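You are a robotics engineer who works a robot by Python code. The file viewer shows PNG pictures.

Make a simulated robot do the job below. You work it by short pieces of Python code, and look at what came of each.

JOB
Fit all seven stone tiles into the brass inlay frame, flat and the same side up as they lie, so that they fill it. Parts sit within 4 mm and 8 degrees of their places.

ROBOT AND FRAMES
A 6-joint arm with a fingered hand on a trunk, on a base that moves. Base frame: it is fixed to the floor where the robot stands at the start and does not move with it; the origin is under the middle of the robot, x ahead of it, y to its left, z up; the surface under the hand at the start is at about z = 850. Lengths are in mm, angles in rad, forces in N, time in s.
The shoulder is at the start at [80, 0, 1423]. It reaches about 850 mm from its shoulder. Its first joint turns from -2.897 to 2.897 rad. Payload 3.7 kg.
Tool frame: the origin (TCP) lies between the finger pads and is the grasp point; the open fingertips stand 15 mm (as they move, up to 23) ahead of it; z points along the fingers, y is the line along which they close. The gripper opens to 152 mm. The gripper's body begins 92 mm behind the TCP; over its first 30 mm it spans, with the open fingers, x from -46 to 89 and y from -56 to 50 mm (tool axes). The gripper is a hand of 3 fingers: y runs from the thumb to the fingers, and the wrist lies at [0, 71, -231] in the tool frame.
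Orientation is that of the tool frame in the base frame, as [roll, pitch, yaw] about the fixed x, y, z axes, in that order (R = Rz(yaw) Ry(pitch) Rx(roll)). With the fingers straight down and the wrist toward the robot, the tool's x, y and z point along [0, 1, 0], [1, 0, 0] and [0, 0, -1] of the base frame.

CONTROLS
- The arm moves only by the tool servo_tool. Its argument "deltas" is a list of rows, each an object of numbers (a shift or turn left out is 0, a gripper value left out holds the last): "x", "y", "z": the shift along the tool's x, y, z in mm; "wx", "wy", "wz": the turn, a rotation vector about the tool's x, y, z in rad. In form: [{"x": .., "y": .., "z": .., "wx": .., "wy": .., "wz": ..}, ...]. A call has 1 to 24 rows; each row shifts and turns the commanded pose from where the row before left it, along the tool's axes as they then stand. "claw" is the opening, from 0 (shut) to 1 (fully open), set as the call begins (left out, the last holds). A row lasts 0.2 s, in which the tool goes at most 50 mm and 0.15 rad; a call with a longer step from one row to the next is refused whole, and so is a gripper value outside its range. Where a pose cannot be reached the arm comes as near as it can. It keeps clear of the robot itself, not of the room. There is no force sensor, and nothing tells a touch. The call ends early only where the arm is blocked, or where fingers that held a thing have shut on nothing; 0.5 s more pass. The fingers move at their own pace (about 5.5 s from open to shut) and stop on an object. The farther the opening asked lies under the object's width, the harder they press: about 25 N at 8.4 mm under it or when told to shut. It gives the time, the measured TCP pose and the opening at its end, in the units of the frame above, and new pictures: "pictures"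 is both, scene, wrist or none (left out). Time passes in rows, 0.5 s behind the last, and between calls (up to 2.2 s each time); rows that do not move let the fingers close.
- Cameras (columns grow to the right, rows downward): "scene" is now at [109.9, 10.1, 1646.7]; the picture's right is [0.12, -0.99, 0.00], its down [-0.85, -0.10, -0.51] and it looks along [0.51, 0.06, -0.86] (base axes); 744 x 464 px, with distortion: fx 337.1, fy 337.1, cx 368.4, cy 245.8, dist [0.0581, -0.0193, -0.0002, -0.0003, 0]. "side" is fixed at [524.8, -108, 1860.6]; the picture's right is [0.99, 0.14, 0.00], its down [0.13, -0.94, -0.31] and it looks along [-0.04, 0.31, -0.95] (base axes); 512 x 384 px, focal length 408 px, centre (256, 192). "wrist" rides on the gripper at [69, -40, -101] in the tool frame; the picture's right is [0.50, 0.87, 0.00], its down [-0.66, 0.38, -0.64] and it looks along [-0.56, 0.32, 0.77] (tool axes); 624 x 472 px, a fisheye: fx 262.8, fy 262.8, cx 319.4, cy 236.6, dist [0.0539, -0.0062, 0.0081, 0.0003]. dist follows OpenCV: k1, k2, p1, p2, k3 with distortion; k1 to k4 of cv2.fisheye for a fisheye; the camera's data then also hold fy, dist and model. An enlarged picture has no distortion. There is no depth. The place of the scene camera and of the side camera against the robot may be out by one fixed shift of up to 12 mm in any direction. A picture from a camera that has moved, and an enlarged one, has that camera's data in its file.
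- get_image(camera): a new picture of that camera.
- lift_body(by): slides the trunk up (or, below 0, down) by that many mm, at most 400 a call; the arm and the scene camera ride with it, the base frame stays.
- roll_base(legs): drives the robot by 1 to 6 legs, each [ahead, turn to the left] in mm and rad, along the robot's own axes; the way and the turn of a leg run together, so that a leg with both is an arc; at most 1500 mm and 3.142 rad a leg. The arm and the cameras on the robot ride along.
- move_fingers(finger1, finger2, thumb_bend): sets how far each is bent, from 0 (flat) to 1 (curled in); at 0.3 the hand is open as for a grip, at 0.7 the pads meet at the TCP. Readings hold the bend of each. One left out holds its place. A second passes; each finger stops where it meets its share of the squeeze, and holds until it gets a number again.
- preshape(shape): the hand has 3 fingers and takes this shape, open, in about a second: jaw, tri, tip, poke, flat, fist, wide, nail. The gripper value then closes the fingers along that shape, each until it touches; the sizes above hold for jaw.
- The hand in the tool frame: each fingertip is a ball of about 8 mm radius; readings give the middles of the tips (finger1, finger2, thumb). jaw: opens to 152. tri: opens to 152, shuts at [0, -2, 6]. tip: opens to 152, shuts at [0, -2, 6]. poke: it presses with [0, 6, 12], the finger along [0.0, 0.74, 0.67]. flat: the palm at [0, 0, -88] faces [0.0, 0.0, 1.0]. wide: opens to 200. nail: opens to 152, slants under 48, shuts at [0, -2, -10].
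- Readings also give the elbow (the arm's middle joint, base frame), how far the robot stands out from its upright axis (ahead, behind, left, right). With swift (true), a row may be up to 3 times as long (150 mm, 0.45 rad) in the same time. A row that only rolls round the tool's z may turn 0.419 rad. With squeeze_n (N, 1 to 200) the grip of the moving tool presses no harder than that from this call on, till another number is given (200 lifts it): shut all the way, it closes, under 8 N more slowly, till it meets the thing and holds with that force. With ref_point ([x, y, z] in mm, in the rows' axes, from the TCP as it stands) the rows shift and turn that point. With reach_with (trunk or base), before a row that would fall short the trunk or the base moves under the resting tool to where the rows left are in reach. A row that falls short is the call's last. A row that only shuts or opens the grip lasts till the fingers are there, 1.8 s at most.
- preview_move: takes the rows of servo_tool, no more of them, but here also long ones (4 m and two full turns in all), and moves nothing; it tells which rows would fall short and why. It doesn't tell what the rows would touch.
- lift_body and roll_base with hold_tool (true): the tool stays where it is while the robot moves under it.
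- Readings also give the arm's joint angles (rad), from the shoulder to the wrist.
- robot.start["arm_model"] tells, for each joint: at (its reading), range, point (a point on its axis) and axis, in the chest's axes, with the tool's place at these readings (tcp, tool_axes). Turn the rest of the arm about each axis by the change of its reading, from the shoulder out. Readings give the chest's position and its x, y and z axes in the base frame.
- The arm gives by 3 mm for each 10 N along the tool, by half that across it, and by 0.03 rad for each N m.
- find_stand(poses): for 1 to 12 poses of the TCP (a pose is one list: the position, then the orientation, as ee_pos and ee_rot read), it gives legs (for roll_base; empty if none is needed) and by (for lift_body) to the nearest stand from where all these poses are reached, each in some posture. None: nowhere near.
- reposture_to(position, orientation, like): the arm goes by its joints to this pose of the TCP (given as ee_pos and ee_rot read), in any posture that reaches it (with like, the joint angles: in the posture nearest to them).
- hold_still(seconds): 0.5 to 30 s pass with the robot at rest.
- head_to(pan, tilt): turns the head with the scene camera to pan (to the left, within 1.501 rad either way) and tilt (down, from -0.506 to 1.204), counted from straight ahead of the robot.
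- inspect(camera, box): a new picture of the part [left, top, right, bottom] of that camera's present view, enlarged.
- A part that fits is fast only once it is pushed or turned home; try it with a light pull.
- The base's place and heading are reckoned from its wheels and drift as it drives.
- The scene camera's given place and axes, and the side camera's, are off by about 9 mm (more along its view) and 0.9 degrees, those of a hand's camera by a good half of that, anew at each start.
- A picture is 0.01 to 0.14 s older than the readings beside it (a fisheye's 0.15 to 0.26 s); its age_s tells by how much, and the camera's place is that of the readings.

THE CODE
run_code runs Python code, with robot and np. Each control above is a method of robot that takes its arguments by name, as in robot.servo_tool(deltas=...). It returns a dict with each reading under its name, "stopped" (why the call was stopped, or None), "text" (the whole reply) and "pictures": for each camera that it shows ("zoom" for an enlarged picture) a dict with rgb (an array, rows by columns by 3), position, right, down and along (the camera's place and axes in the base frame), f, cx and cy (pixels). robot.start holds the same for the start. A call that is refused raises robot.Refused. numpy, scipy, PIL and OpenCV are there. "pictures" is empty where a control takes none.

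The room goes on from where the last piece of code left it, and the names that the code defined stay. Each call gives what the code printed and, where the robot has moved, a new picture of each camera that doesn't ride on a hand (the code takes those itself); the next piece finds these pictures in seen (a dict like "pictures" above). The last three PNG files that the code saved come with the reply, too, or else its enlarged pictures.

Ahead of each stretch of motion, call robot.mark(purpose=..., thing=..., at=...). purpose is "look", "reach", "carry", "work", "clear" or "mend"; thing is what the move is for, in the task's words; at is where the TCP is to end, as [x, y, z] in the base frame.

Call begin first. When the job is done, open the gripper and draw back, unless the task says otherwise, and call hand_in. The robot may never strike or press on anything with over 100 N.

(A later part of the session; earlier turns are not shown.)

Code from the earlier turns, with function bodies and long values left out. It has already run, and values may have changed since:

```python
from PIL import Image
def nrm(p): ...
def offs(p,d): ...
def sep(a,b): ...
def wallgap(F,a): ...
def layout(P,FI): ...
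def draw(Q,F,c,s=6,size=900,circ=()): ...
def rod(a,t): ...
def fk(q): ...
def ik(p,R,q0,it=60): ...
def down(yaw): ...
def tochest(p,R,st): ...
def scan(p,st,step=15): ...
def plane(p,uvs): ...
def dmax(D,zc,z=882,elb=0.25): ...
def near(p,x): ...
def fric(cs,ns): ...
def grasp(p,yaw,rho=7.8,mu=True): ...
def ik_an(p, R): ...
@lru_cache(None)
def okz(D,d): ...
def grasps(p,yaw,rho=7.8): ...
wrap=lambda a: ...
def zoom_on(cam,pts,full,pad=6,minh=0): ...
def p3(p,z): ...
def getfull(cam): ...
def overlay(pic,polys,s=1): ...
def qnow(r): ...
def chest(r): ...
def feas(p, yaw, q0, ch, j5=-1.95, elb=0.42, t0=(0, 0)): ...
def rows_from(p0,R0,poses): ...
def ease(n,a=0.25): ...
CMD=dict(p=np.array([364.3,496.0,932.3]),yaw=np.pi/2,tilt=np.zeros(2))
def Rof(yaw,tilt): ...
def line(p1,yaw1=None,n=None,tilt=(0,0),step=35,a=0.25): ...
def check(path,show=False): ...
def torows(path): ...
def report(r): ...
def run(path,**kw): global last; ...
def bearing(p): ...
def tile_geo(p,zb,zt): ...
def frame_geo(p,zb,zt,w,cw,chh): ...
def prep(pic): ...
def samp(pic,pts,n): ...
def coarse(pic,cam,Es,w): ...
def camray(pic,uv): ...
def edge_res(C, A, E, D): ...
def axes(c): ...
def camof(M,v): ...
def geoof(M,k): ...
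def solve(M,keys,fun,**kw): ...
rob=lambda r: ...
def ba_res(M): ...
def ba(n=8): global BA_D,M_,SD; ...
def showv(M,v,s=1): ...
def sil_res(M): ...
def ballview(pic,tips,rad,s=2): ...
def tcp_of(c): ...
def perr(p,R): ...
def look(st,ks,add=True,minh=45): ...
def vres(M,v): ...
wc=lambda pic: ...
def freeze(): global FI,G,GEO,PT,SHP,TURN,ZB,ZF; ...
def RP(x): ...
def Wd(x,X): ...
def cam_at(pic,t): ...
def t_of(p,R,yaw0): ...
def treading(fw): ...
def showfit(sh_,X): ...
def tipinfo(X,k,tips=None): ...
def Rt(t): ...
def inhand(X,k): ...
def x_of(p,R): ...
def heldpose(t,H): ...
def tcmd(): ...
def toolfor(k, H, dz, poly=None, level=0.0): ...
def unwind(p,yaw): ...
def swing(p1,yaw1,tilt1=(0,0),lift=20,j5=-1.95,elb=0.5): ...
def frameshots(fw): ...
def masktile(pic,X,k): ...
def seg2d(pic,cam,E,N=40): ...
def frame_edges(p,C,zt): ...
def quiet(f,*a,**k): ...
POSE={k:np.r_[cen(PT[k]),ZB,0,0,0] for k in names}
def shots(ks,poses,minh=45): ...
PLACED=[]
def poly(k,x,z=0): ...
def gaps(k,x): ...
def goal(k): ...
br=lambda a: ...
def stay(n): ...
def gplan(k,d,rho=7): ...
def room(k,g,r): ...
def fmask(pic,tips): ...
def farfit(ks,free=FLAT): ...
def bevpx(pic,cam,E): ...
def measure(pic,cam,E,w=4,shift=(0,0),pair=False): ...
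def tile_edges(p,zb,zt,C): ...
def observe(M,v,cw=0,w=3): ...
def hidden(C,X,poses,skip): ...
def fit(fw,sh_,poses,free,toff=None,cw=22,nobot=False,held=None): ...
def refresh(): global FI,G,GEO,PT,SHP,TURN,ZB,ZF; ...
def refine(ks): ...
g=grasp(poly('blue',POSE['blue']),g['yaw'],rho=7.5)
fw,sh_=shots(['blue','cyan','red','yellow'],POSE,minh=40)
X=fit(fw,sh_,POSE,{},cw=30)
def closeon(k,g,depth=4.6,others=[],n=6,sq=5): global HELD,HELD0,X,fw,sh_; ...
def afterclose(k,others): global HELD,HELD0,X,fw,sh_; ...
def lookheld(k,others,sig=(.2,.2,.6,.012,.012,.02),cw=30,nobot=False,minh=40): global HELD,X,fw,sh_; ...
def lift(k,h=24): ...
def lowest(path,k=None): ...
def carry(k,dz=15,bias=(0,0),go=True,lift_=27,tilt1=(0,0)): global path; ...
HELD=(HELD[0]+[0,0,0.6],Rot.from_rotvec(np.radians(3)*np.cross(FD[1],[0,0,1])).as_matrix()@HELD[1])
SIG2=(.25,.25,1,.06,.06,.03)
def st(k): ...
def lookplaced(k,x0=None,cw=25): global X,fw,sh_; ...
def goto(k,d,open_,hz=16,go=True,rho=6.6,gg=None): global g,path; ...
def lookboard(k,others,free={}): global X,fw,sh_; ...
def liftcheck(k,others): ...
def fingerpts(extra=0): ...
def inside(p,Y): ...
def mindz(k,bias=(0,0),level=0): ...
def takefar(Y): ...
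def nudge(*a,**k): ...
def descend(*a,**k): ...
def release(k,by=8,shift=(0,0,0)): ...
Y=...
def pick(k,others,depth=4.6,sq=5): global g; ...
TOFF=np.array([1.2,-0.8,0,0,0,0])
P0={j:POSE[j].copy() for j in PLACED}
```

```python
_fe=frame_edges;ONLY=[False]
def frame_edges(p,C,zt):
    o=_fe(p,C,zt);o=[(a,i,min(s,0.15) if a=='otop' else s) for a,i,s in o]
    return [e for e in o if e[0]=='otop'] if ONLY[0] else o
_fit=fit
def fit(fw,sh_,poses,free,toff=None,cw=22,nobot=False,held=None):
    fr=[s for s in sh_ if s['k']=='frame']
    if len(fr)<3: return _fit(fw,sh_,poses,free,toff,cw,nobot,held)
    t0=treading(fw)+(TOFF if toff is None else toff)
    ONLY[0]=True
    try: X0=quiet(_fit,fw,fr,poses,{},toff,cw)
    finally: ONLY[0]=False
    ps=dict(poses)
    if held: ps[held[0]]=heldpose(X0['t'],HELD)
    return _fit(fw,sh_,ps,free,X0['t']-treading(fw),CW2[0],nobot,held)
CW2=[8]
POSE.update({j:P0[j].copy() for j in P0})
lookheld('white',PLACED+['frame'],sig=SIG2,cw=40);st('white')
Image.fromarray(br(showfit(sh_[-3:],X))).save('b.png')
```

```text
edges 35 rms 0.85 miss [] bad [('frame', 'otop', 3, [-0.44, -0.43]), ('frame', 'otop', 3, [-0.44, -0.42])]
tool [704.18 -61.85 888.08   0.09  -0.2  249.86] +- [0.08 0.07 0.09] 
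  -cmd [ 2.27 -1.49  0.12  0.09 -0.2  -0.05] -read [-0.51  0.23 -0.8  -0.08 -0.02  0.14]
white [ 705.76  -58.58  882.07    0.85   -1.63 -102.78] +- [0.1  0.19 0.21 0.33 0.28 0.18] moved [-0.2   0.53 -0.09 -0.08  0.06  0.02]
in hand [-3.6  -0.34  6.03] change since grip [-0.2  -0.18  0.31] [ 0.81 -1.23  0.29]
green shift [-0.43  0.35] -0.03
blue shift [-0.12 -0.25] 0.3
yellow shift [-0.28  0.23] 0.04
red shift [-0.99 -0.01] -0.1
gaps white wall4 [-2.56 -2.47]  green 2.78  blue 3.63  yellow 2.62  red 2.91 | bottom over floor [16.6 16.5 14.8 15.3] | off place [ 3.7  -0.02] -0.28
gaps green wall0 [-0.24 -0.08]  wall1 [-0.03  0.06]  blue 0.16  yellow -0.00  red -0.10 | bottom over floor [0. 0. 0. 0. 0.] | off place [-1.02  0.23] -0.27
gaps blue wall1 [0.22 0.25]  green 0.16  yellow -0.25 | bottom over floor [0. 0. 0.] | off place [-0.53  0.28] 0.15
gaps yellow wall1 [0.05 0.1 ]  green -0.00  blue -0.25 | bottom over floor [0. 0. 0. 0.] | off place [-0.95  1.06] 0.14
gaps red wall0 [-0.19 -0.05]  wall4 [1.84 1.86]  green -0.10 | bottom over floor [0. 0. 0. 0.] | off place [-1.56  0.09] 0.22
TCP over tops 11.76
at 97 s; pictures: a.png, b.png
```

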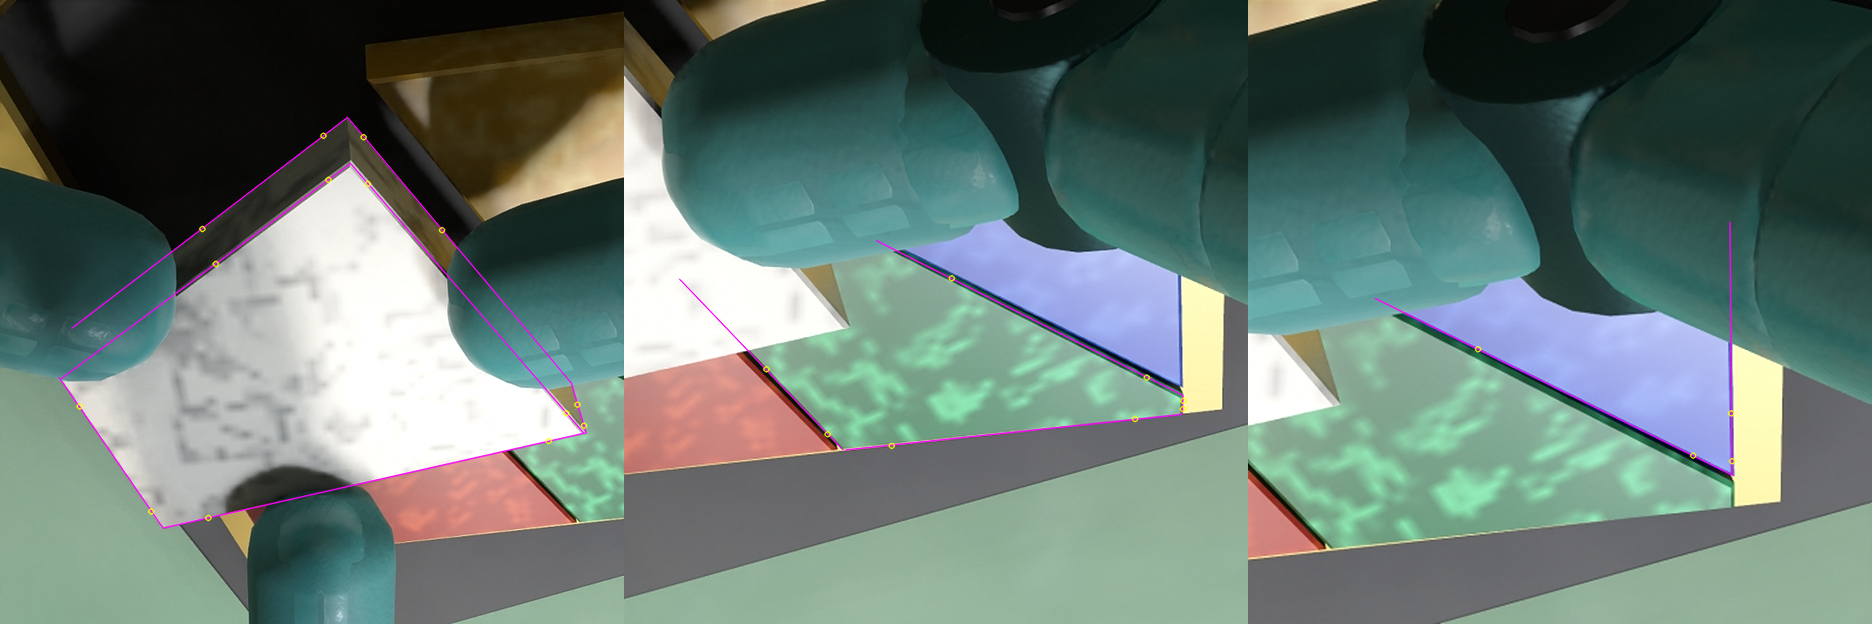

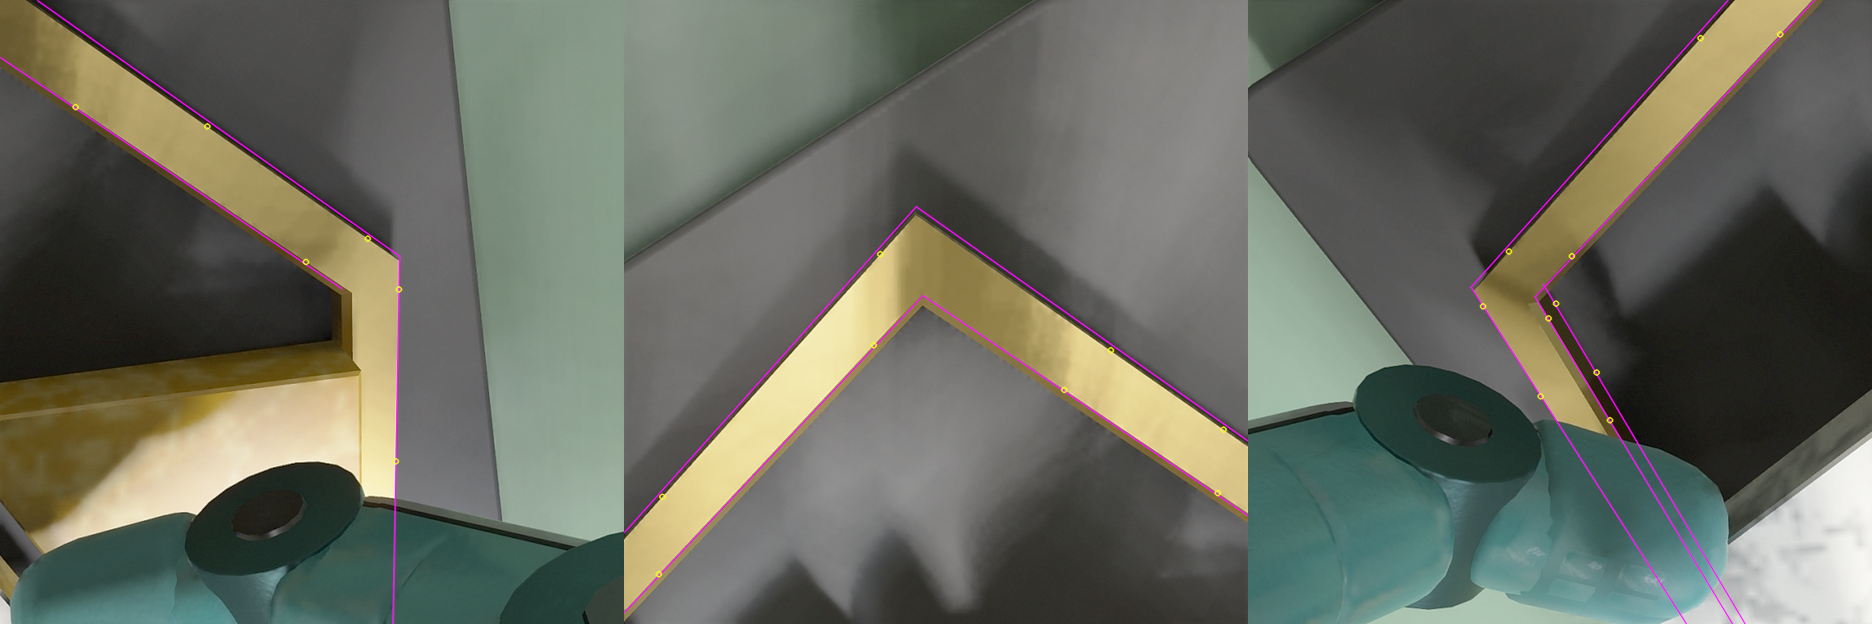

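```python
def frame_edges(p,C,zt): return [(a,i,min(s,0.12)) for a,i,s in _fe(p,C,zt) if a=='otop']
POSE.update({j:P0[j].copy() for j in P0})
lookheld('white',PLACED+['frame'],sig=SIG2,cw=40);st('white')
Image.fromarray(br(showfit(sh_[-3:],X))).resize((1404,468)).save('a.png')
```

```text
edges 29 rms 0.3 miss [] bad []
tool [704.38 -62.38 888.17   0.15  -0.25 249.82] +- [0.08 0.07 0.09] 
  -cmd [ 2.47 -2.02  0.21  0.15 -0.25 -0.1 ] -read [-0.31 -0.3  -0.72 -0.01 -0.07  0.1 ]
white [ 705.97  -59.09  882.16    0.92   -1.68 -102.82] +- [0.1  0.18 0.21 0.33 0.28 0.18] moved [ 0.01  0.02 -0.01 -0.02  0.01 -0.01]
in hand [-3.61 -0.34  6.03] change since grip [-0.2  -0.18  0.31] [ 0.81 -1.23  0.29]
green shift [-0.28 -0.03] 0.03
blue shift [ 0.01 -0.65] 0.25
yellow shift [-0.11 -0.22] 0.02
red shift [-0.83 -0.36] -0.02
gaps white wall4 [-2.47 -2.36]  green 2.93  blue 3.62  yellow 2.59  red 3.05 | bottom over floor [16.7 16.7 14.9 15.4] | off place [ 3.9  -0.54] -0.32
gaps green wall0 [0.2  0.32]  wall1 [-0.08  0.01]  blue 0.21  yellow 0.08  red -0.10 | bottom over floor [0. 0. 0. 0. 0.] | off place [-0.87 -0.15] -0.21
gaps blue wall1 [0.18 0.18]  green 0.21  yellow -0.18 | bottom over floor [0. 0. 0.] | off place [-0.4  -0.12] 0.09
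gaps yellow wall1 [0.01 0.05]  green 0.08  blue -0.18 | bottom over floor [0. 0. 0. 0.] | off place [-0.78  0.6 ] 0.11
gaps red wall0 [0.17 0.38]  wall4 [1.89 1.91]  green -0.10 | bottom over floor [0. 0. 0. 0.] | off place [-1.41 -0.26] 0.31
TCP over tops 11.85
at 97 s; pictures: a.png
```

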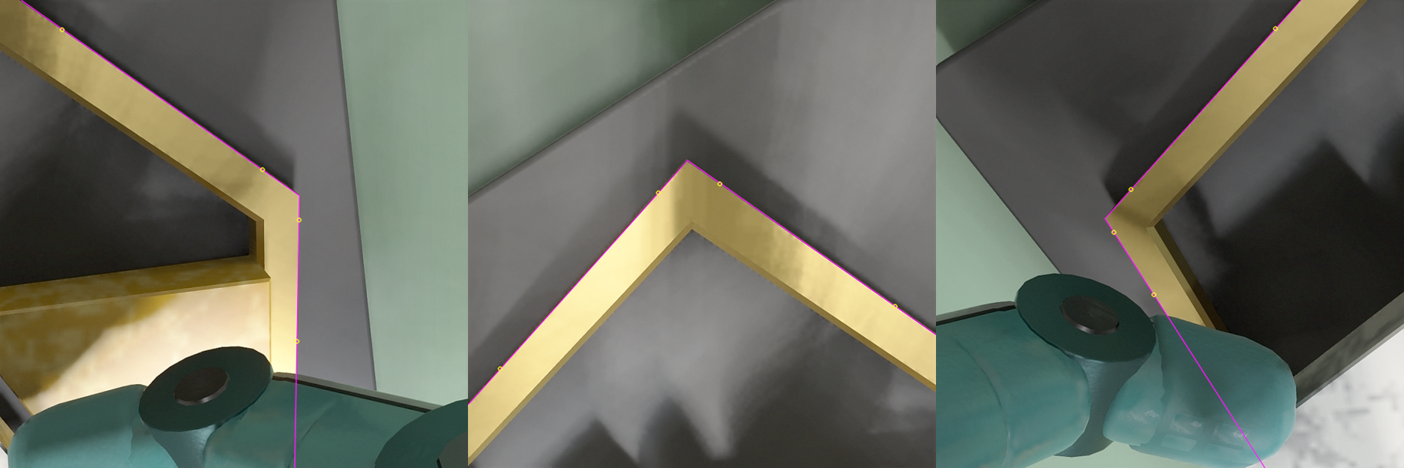

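```python
POSE['red']=P0['red'].copy();TOFF=np.array([0.3,-0.6,-0.3,0,0,0])
run(nudge('white',7,bias=(1.3,-0.3,0),level=0.75));lookheld('white',PLACED+['frame'],sig=SIG2,cw=40);st('white');mindz('white',level=0.75)
```

```text
move [-2.45  0.31 -8.76] 0.32 [-0.69  1.26]
t 98.1 stopped None pos [702.1, -63.1, 878.5] err [ 2.64 -3.05 -0.7 ] rot err mrad [ 0.11  0.97 -1.09] gap 35.1 
 q [0.065, 0.867, 0.0, 1.159, -0.194, -1.372, -2.894] chest [28.7, 0.0, 1220.6] 
 tips [[20.6, 11.8, -9.8], [-22.2, 12.8, -9.6], [0.0, -25.8, -9.9]] [0.67, 0.66, 0.52]
edges 31 rms 0.35 miss [] bad []
tool [702.47 -63.03 879.35  -0.6    1.2  250.2 ] +- [0.06 0.06 0.08] 
  -cmd [ 3.01 -2.98  0.14  0.09 -0.06 -0.03] -read [ 1.32 -0.52  0.43  0.09 -0.12 -0.02]
white [ 703.91  -59.73  873.15    0.18   -1.84 -102.92] +- [0.09 0.19 0.22 0.32 0.28 0.19] moved [ 0.    0.08 -0.1   0.05 -1.64 -0.48]
in hand [-3.69 -0.33  6.13] change since grip [-0.28 -0.17  0.42] [ 2.32 -1.8   0.78]
green shift [ 0.17 -0.13] -0.14
red shift [-0.1  -0.32] -0.01
gaps white wall4 [-0.41 -0.25]  green 2.32  blue 2.73  yellow 0.69  red 2.40 | bottom over floor [7.7 7.4 5.7 6.7] | off place [ 1.84 -1.18] -0.42
gaps green wall0 [0.32 0.53]  wall1 [0.05 0.14]  blue -0.02  yellow -0.08  red 0.38 | bottom over floor [0. 0. 0. 0. 0.] | off place [-0.7  -0.29] -0.35
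gaps blue wall1 [0.09 0.22]  green -0.02  yellow -0.07 | bottom over floor [0. 0. 0.] | off place [-0.44 -0.05] 0.33
gaps yellow wall1 [-0.01  0.07]  green -0.08  blue -0.07 | bottom over floor [0. 0. 0. 0.] | off place [-0.75  0.56] 0.17
gaps red wall0 [0.38 0.59]  wall4 [1.23 1.25]  green 0.38 | bottom over floor [0. 0. 0. 0.] | off place [-0.67 -0.22] 0.31
TCP over tops 3.02
least height of the tile, by finger [ 2.76  3.33 -6.44]
at 98 s; pictures: scene, side, a.png
```

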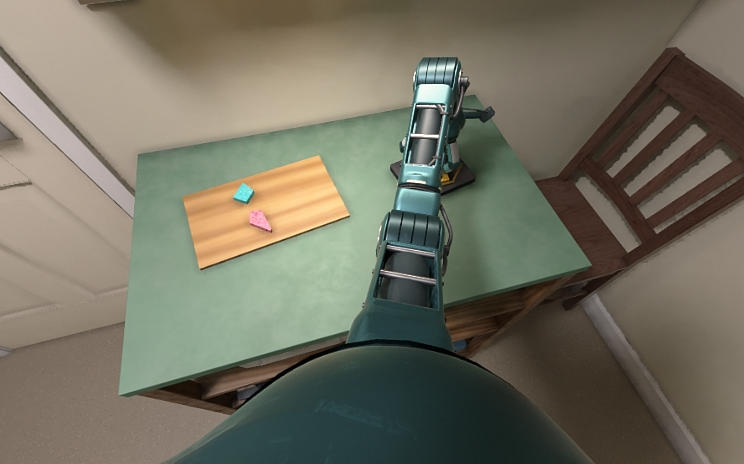

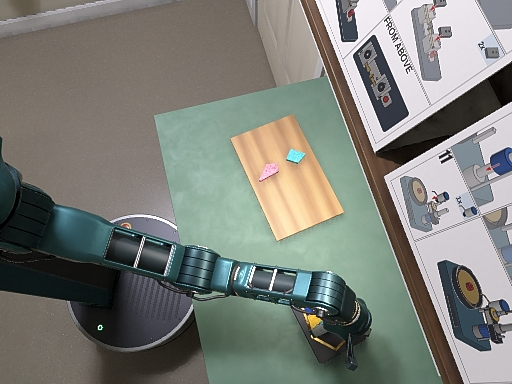

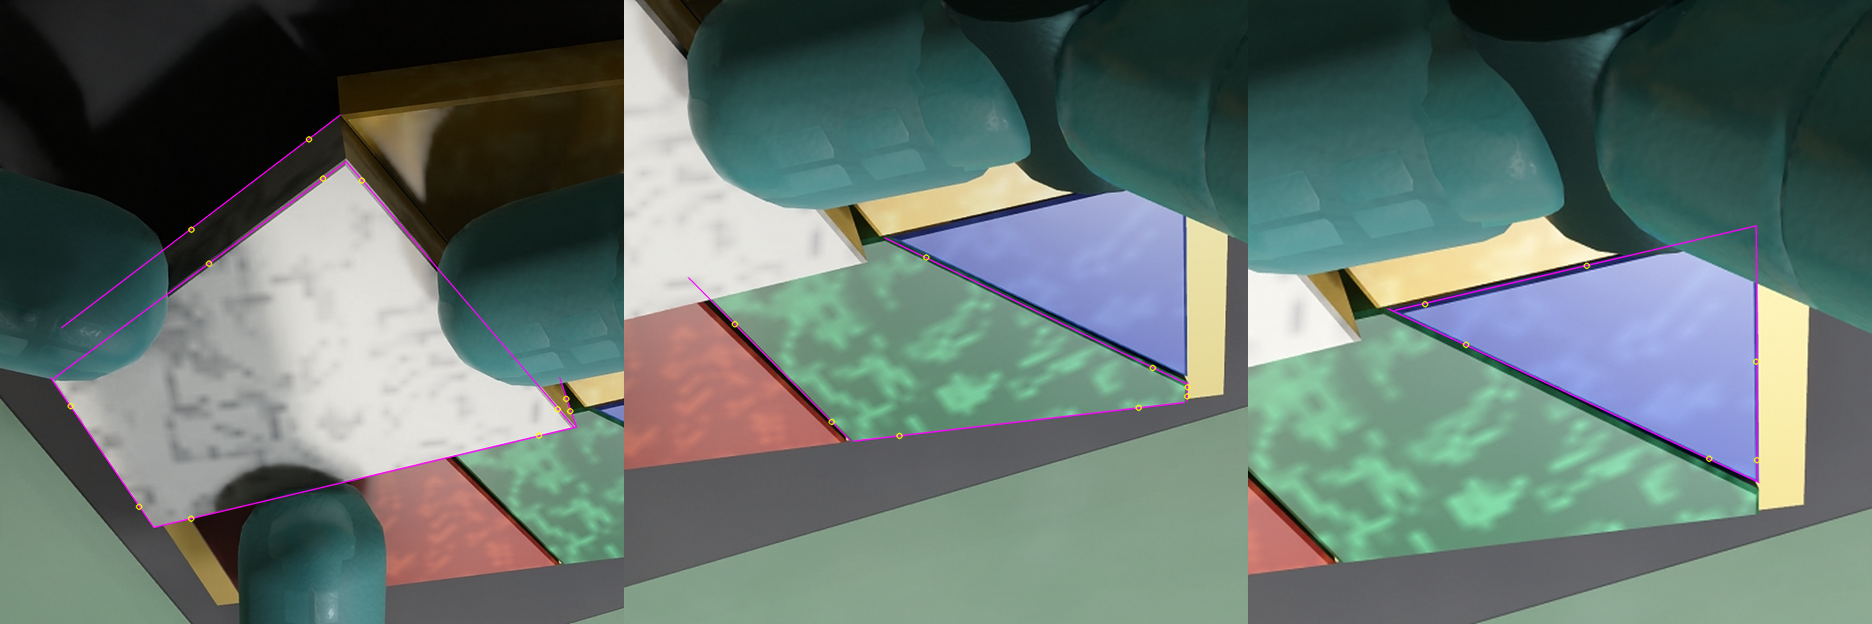

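```python
run(nudge('white',3.9,bias=(-0.4,0.15,0)));lookheld('white',PLACED+['frame'],sig=SIG2,cw=40);st('white')
```

```text
move [-2.21  1.32 -2.92] 0.42 [-0.  0.]
t 98.8 stopped None pos [698.5, -60.2, 878.1] err [ 1.25 -1.47  1.82] rot err mrad [-2.6  -0.35  1.66] gap 35.2 
 q [0.063, 0.857, 0.0, 1.175, -0.188, -1.375, -2.901] chest [28.6, 0.0, 1220.6] 
 tips [[20.6, 11.8, -9.8], [-22.2, 12.8, -9.6], [0.0, -25.8, -9.9]] [0.67, 0.66, 0.52]
edges 32 rms 0.27 miss [] bad []
tool [700.91 -61.36 878.57  -0.61   1.14 250.54] +- [0.06 0.06 0.08] 
  -cmd [ 3.67 -2.63  2.29  0.08 -0.12 -0.11] -read [ 1.55 -1.68  0.77 -0.07 -0.08 -0.24]
white [ 702.27  -58.08  872.51   -0.18   -1.42 -102.61] +- [0.09 0.18 0.21 0.32 0.27 0.19] moved [-0.03 -0.02  0.2  -0.38  0.49 -0.06]
in hand [-3.65 -0.27  6.  ] change since grip [-0.24 -0.12  0.28] [ 1.99 -1.29  0.82]
gaps white wall4 [0.21 0.22]  green 0.20  blue 1.72  yellow 1.06  red 0.25 | bottom over floor [6.9 6.5 5.3 6.3] | off place [0.2  0.48] -0.11
gaps green wall0 [0.32 0.52]  wall1 [-0.01  0.08]  blue -0.05  yellow -0.04  red 0.41 | bottom over floor [0. 0. 0. 0. 0.] | off place [-0.75 -0.3 ] -0.33
gaps blue wall1 [0.05 0.21]  green -0.05  yellow -0.10 | bottom over floor [0. 0. 0.] | off place [-0.45 -0.08] 0.42
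gaps yellow wall1 [-0.06 -0.02]  green -0.04  blue -0.10 | bottom over floor [0. 0. 0. 0.] | off place [-0.81  0.5 ] 0.12
gaps red wall0 [0.38 0.59]  wall4 [1.26 1.28]  green 0.41 | bottom over floor [0. 0. 0. 0.] | off place [-0.69 -0.23] 0.32
TCP over tops 2.25
at 99 s; pictures: scene, side, a.png
```

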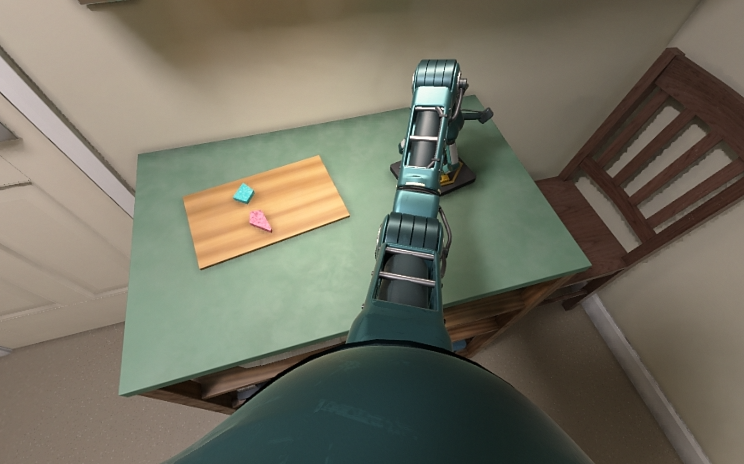

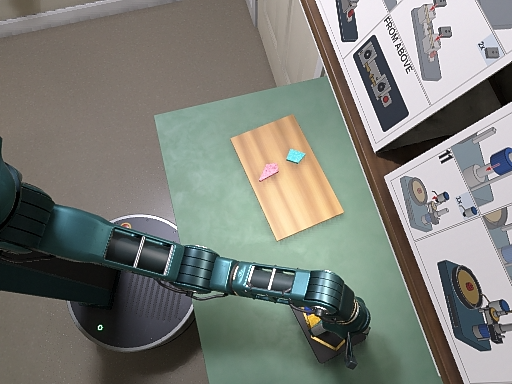

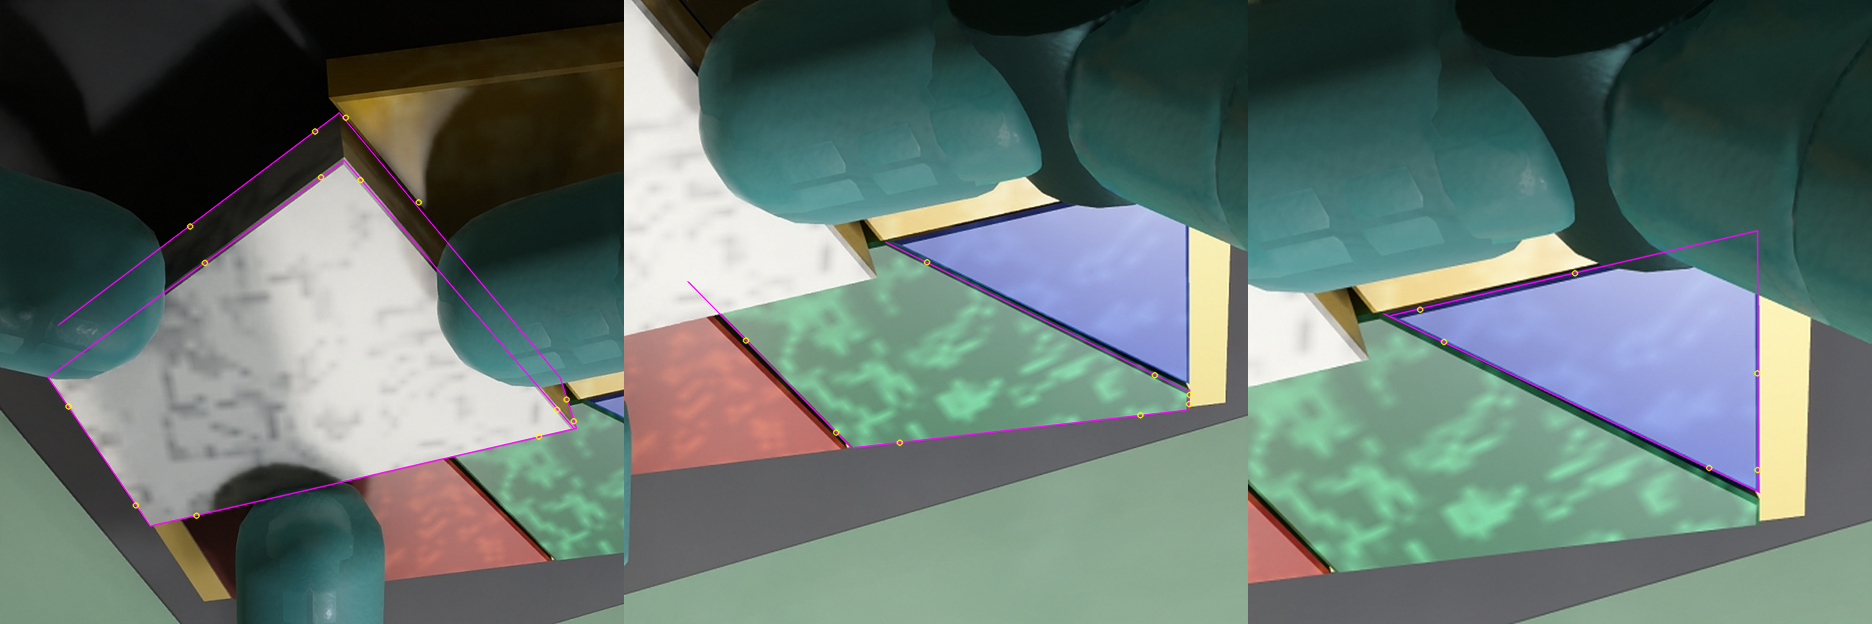

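```python
p_=line(CMD['p']+[-0.2,-0.25,-1.3],n=1);run(p_+p_);lookheld('white',PLACED+['frame'],sig=SIG2,cw=40);gaps('white',X['white']);print(X['t'][2]-ZF-10)
```

```text
t 99.4 stopped None pos [699.0, -59.4, 875.6] err [ 1.95 -0.42  0.62] rot err mrad [0.2  0.56 1.79] gap 35.1 
 q [0.068, 0.838, 0.0, 1.206, -0.175, -1.368, -2.901] chest [28.5, -0.1, 1220.6] 
 tips [[20.6, 11.8, -9.8], [-22.2, 12.8, -9.6], [0.0, -25.8, -9.9]] [0.67, 0.66, 0.52]
edges 31 rms 0.73 miss [] bad [('white', 'low', 1, [-0.48, -0.02])]
tool [699.68 -61.21 876.55   0.01   0.28 250.77] +- [0.06 0.06 0.07] 
  -cmd [ 2.63 -2.23  1.57  0.01  0.28  0.12] -read [ 0.13 -0.24  0.95  0.04  0.17  0.01]
white [ 701.65  -58.09  871.35    1.42   -4.03 -102.69] +- [0.1  0.22 0.22 0.46 0.29 0.24] moved [ 0.57 -0.23  0.79  0.95 -1.65 -0.3 ]
in hand [-3.6  -0.86  5.19] change since grip [-0.19 -0.7  -0.52] [ 3.32 -2.8   1.1 ]
red shift [-0.19  0.26] -0.0
gaps white wall4 [0.78 0.84]  green 0.13  blue 1.46  yellow 0.66  red 0.29 | bottom over floor [7.1 6.7 2.6 4.3] | off place [-0.42  0.46] -0.19
0.22316478523191563
at 99 s; pictures: scene, side, a.png
```

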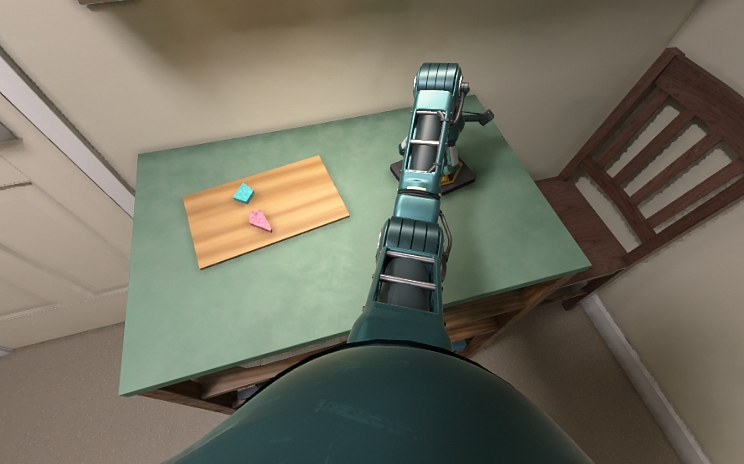

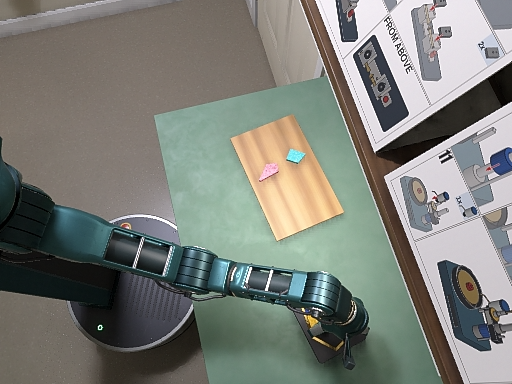

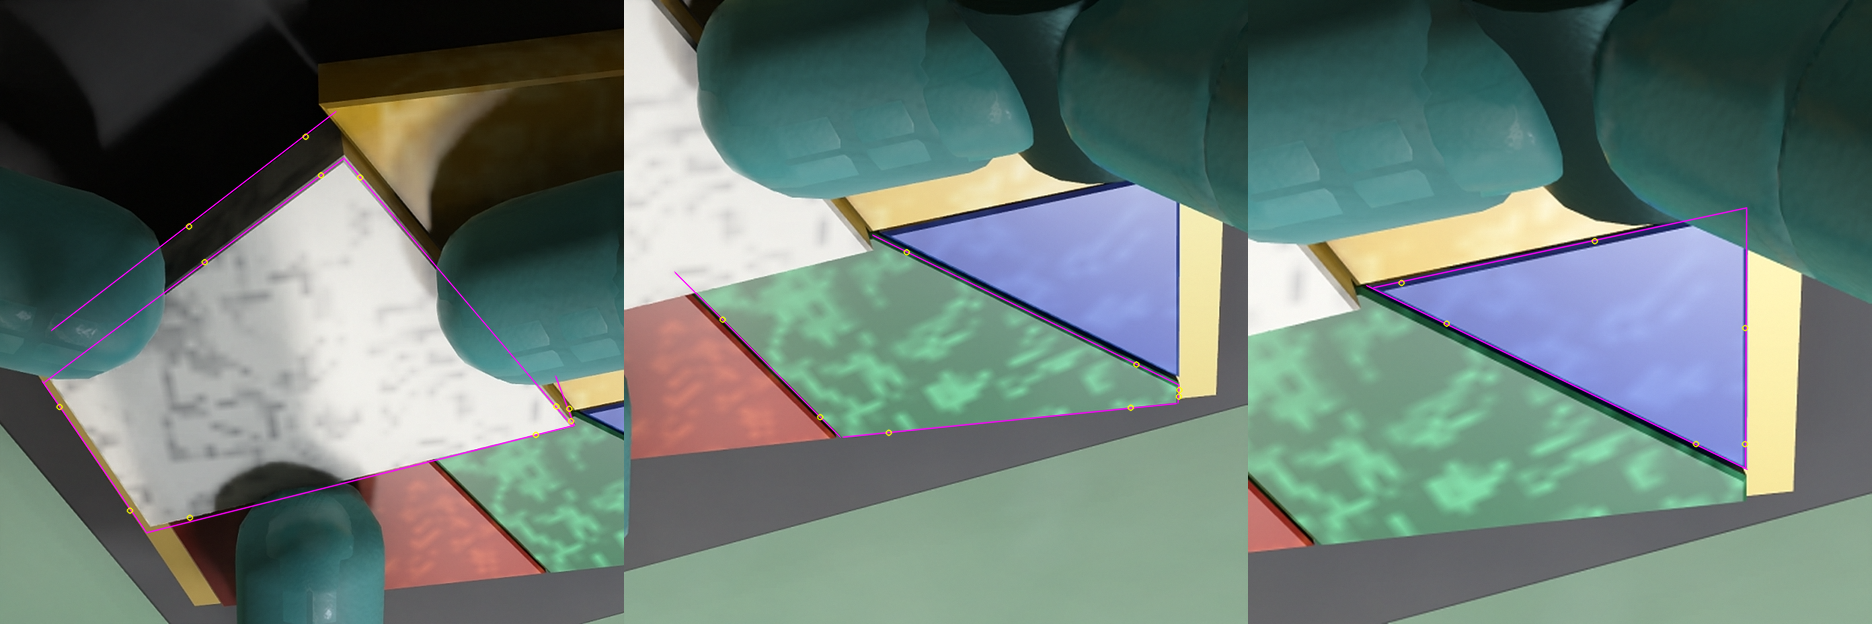

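```python
release('white',by=8)
```

```text
t 100.4 stopped None pos [699.1, -59.3, 875.7] err [ 2.05 -0.32  0.72] rot err mrad [-0.2  -0.56  1.79] gap 45.7 
 q [0.068, 0.838, 0.0, 1.208, -0.175, -1.367, -2.899] chest [28.5, 0.0, 1220.6] 
 tips [[26.2, 15.8, -9.7], [-25.9, 15.6, -9.5], [-0.3, -29.5, -10.0]] [0.63, 0.63, 0.5]
edges 32 rms 0.26 miss [] bad []
tool [699.89 -61.17 876.43   0.06  -0.08 250.72] +- [0.06 0.06 0.09] 
  -cmd [ 2.84 -2.19  1.45  0.06 -0.08  0.06] -read [ 0.21 -0.28  0.76  0.09 -0.12 -0.04]
white [ 701.2   -58.61  867.05    0.04   -0.71 -102.76] +- [0.09 0.35 0.39 0.48 0.32 0.23] moved [-0.45 -0.52  0.72  0.04 -0.71 -0.07]
free:gaps white wall4 [1.36 1.44]  green 0.35  blue 0.73  yellow -0.08  red 0.54 | bottom over floor [1.1 0.9 0.3 0.7] | off place [-0.87 -0.06] -0.26
gaps green wall0 [0.25 0.33]  wall1 [0.08 0.15]  blue 0.33  yellow 0.14  red 0.33  white 0.02 | bottom over floor [0. 0. 0. 0. 0.] | off place [-0.67 -0.05] 0.11
gaps blue wall1 [0.17 0.25]  green 0.33  yellow -0.17  white 1.03 | bottom over floor [0. 0. 0.] | off place [-0.39 -0.05] 0.25
gaps yellow wall1 [0.02 0.06]  green 0.14  blue -0.17  white 0.36 | bottom over floor [0. 0. 0. 0.] | off place [-0.77  0.58] 0.0
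gaps red wall0 [0.17 0.33]  wall4 [1.25 1.26]  green 0.33  white -0.03 | bottom over floor [0. 0. 0. 0.] | off place [-0.8  -0.02] 0.25
gaps white wall4 [1.03 1.08]  green 0.02  blue 1.03  yellow 0.36  red -0.03 | bottom over floor [0. 0. 0. 0.] | off place [-0.84  0.57] 0.0
at 100 s; pictures: scene, side, a.png
```

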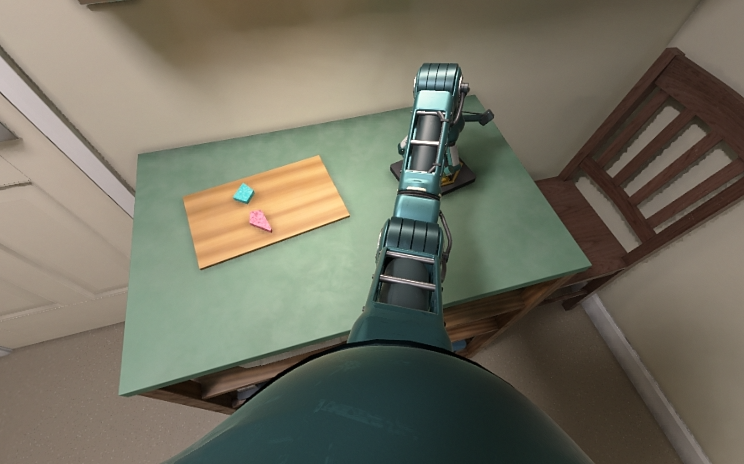

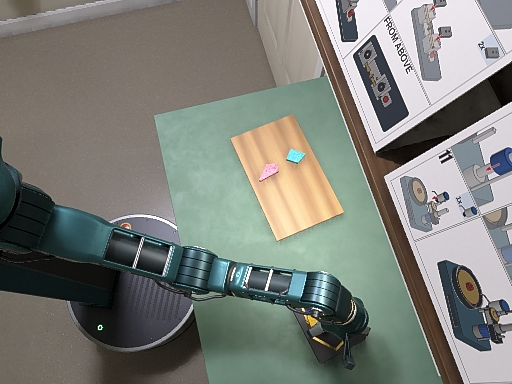

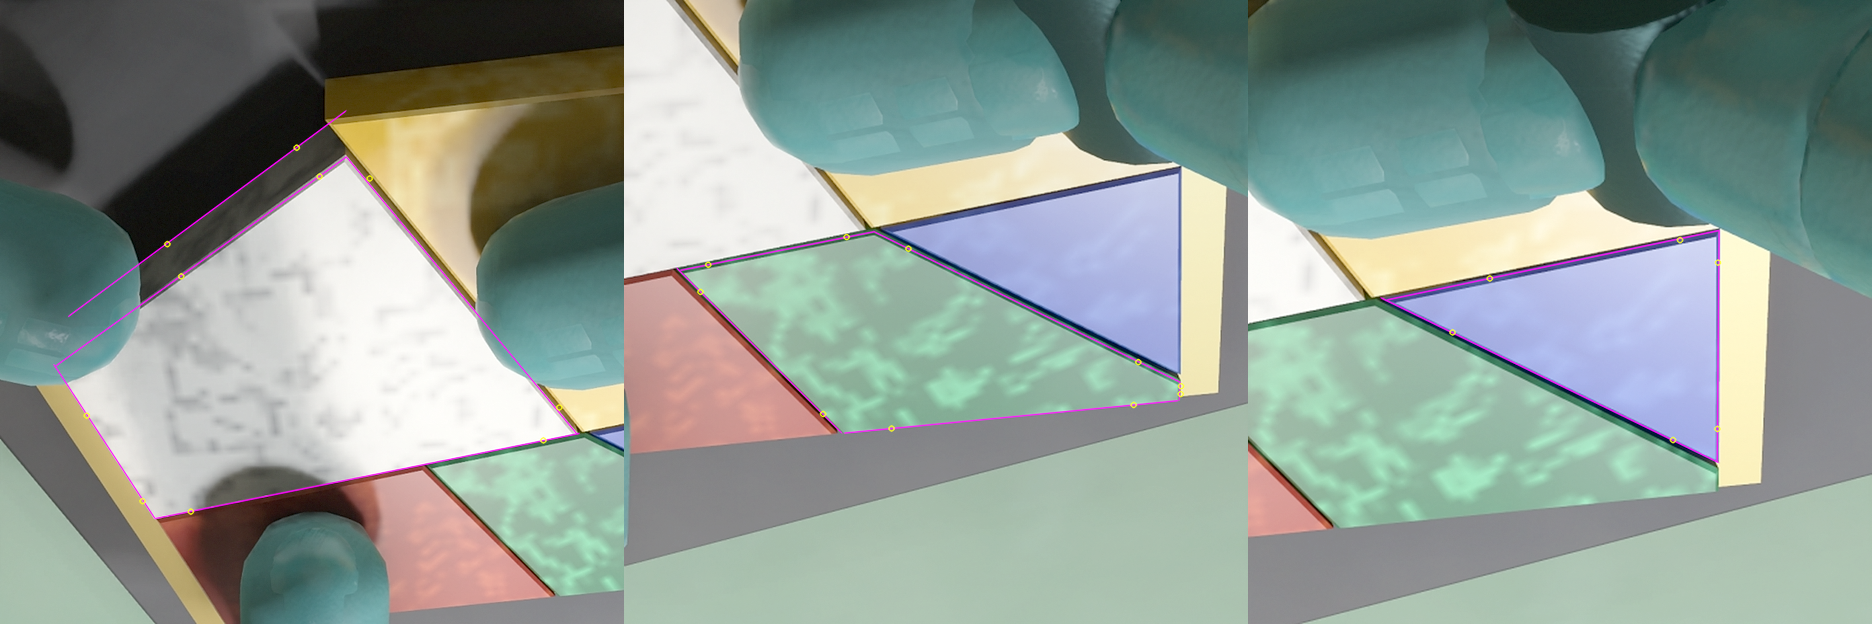

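```python
TOFF=np.array([-0.6,-0.4,0,0,0,0])
if goto('cyan',-48,45):
    lookboard('cyan',['pink'])
    for F in fingerpts():
        Yp=F@down(g['yaw']).T+np.r_[g['c'],ZB+10-4.8];m=inside(offs(poly('pink',POSE['pink']),1.5),Yp[:,:2]);print('over pink',m.sum(),(Yp[m,2].min()-ZB-10) if m.any() else None)
    Y,im=farfit(PLACED,np.array([.4,.4,.3,.001,.001,.01]));Image.fromarray(im).resize((1600,497)).save('b.png')
```

```text
{'c': array([564.71, 331.26]), 'r': np.float64(26.3448046307048), 'edges': [1, 3, 2], 'corner': array([ 4.88,  4.53, 14.82]), 'off': array([ 31.95, -30.1 , -18.47]), 'mu': 0.3046875}
room at r=31: [(np.float64(23.9), 'pink'), (np.float64(66.1), 'pink'), (np.float64(77.1), 'pink')] own [np.float64(10.3), np.float64(10.4), np.float64(10.7)]
rows 13
min [  -0.73    0.81    1.22   -0.55   -1.63   -2.9     0.   1012.04 1108.6   877.98    0.  ] 
max [   0.07    0.84    1.36   -0.18   -1.38   -2.36    0.01 1020.27 1131.41  900.58    0.2 ]
lowest [877. 884. 887. 894. 899. 900. 900. 899. 899. 899. 899. 898. 893. 886. 883.]
every row is in reach
t 103.9 stopped None pos [567.2, 331.8, 885.0] err [ 2.19 -1.06  1.11] rot err mrad [-1.1  -0.37 -3.29] gap 43.8 
 q [-0.728, 0.838, 0.0, 1.243, -0.548, -1.616, -2.358] chest [28.6, 0.1, 1220.6] 
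 tips [[26.8, 15.6, -10.0], [-27.5, 15.9, -9.7], [-0.1, -31.8, -10.6]] [0.63, 0.63, 0.49]
edges 14 rms 0.21 miss [] bad []
tool [565.88 331.78 885.66  -0.06   0.09 257.78] +- [0.08 0.12 0.17] 
  -cmd [ 0.87 -1.08  1.77 -0.06  0.09 -0.15] -read [-1.99 -0.17  0.75  0.02  0.05  0.02]
TCP under top -17.17 centre off [1.17 0.52]
over pink 1 8.972212183700435
over pink 0 None
over pink 0 None
gaps green wall0 [0.29 0.34]  wall1 [0.2  0.27]  blue 0.37  yellow 0.09  red 0.23  white -0.03 | bottom over floor [-0.2 -0.2 -0.2 -0.2 -0.2] | off place [-0.54 -0.04] 0.08
gaps blue wall1 [0.29 0.33]  green 0.41  yellow -0.32  white 1.03 | bottom over floor [-0.2 -0.2 -0.2] | off place [-0.23 -0.16] 0.18
gaps yellow wall1 [-0.06 -0.06]  green 0.06  blue -0.22  white 0.44 | bottom over floor [-0. -0. -0. -0.] | off place [-0.88  0.6 ] 0.05
gaps red wall0 [0.27 0.39]  wall4 [0.82 0.84]  green 0.70  white -0.15 | bottom over floor [-0.3 -0.3 -0.3 -0.3] | off place [-0.34  0.05] 0.2
gaps white wall4 [0.97 1.04]  green -0.09  blue 1.09  yellow 0.42  red -0.14 | bottom over floor [0.1 0.1 0.1 0.1] | off place [-0.85  0.7 ] 0.07
at 104 s; pictures: scene, side, a.png, b.png
```

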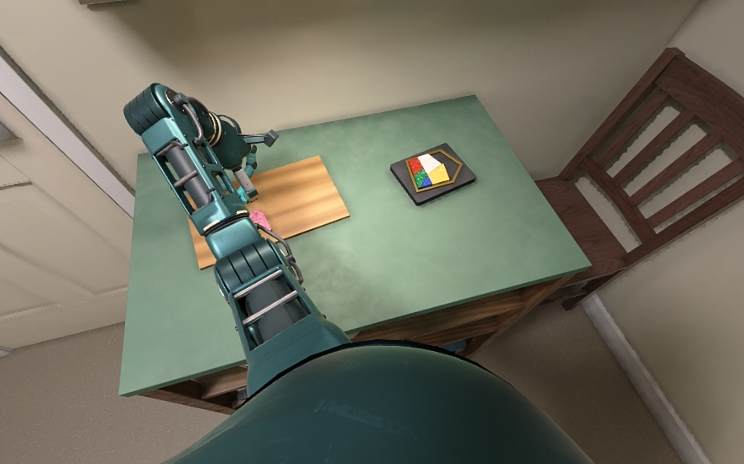

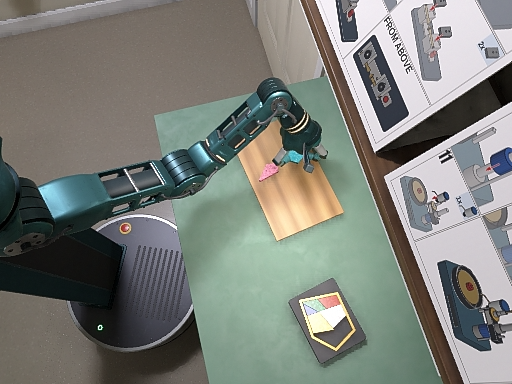

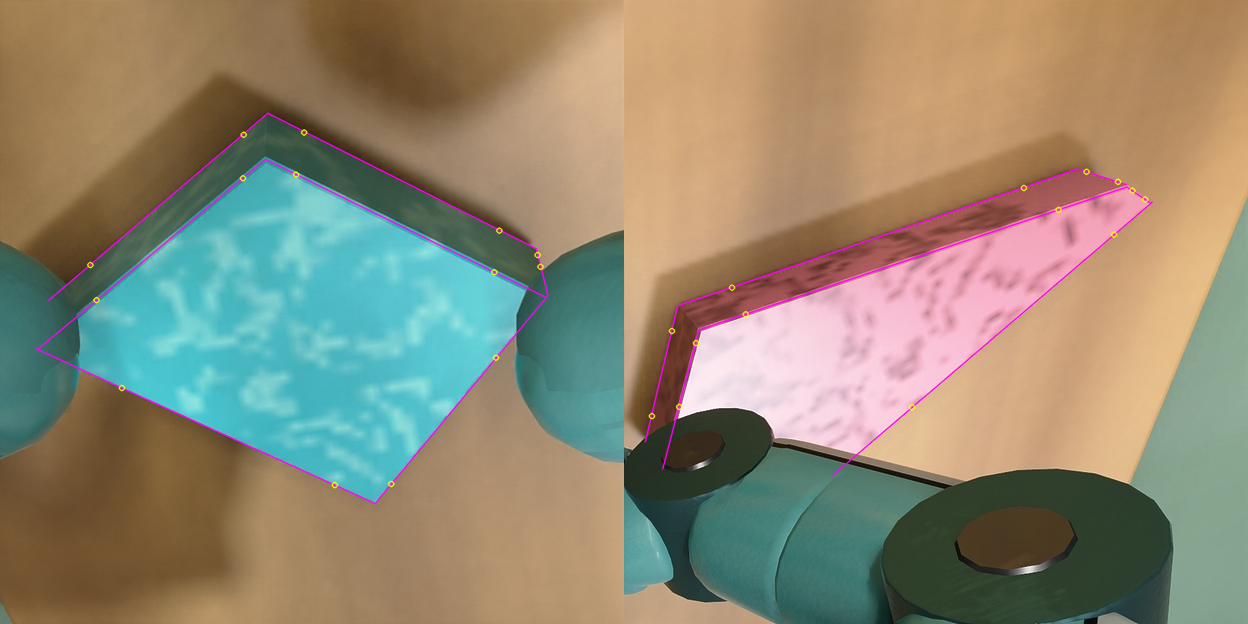

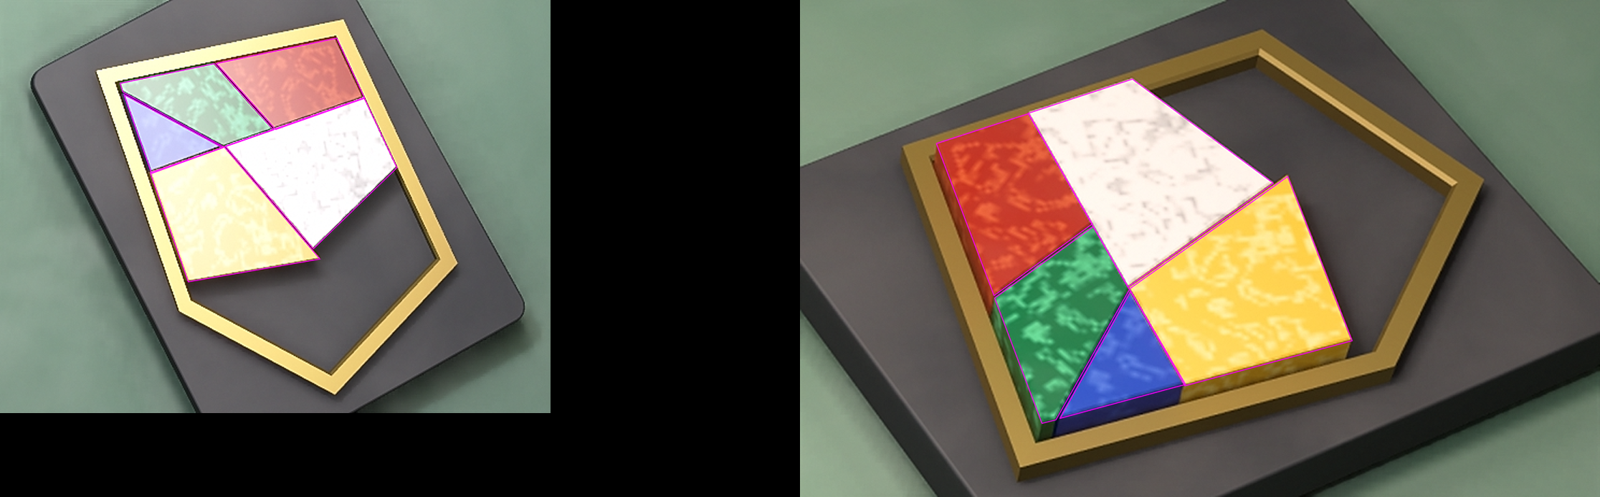

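```python
takefar(Y)
def pick(k,others,depth=4.6,sq=5,**kw):
    global g
    g=grasp(poly(k,POSE[k]),g['yaw'],rho=6.6,mu=False)
    run(descend(k,g,depth,n=4),**kw);lookboard(k,others)
    e=np.r_[g['c'],ZB+10-depth]-X['t'][:3]
    if np.abs(e).max()>2.5: print('NOT closing',e);return False
    e=e*[0.8,0.8,0.5];path=line(CMD['p']+(e if np.abs(e).max()>0.4 else 0),n=1,tilt=CMD['tilt']);path+=path[-1:]*4
    run(path,claw=0,squeeze_n=sq);afterclose(k,others);return True
pick('cyan',['pink'],depth=5.0,claw=48/152)
```

```text
move [ -1.17  -0.52 -22.17   0.06  -0.09   0.15]
t 105.1 stopped None pos [564.0, 331.2, 860.8] err [ 0.16 -1.14 -0.92] rot err mrad [-2.46  4.48  2.02] gap 47.7 
 q [-0.73, 0.801, 0.0, 1.225, -0.543, -1.567, -2.335] chest [28.5, 0.2, 1220.6] 
 tips [[28.4, 16.3, -9.4], [-27.9, 16.1, -9.9], [-0.2, -32.2, -9.0]] [0.62, 0.62, 0.48]
edges 13 rms 0.17 miss [] bad []
tool [563.65 330.71 863.11  -0.08   0.11 258.19] +- [0.08 0.12 0.15] 
  -cmd [-0.19 -1.63  1.39 -0.14  0.19  0.1 ] -read [-2.35 -0.16 -0.16  0.05 -0.    0.02]
TCP under top 5.38 centre off [-1.06 -0.54]
t 106.9 stopped None pos [564.5, 332.7, 863.4] err [-0.19 -0.08  1.49] rot err mrad [-2.46  4.48  2.02] gap 36.4 
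 q [-0.73, 0.808, 0.0, 1.216, -0.543, -1.566, -2.334] chest [28.5, 0.1, 1220.6] 
 tips [[23.3, 13.0, -8.8], [-23.3, 13.2, -9.2], [-0.7, -26.4, -10.2]] [0.66, 0.65, 0.52]
edges 13 rms 0.16 miss [] bad []
tool [564.54 331.82 863.53  -0.03   0.18 258.2 ] +- [0.27 0.24 0.26] 
  -cmd [-0.15 -0.96  1.62 -0.09  0.26  0.12] -read [-0.37 -0.57  0.42  0.02  0.   -0.03]
cyan [565.92 333.17 858.49  -0.01  -0.03  -0.55] +- [0.25 0.31 0.12 0.25 0.23 0.35] moved [ 0.27  1.2  -0.01 -0.01 -0.03 -0.55]
  tip: edge 1 rho 7.99 corner 5.1 h 13.92  to top edge 8.90
  tip: edge 3 rho 6.18 corner 3.9 h 14.27  to top edge 7.51
  tip: edge 2 rho 6.30 corner 14.5 h 15.16  to top edge 8.14
TCP under top 4.961133162359374
in hand [-1.61 -1.08  5.04]
at 107 s; pictures: scene, side, a.png
```

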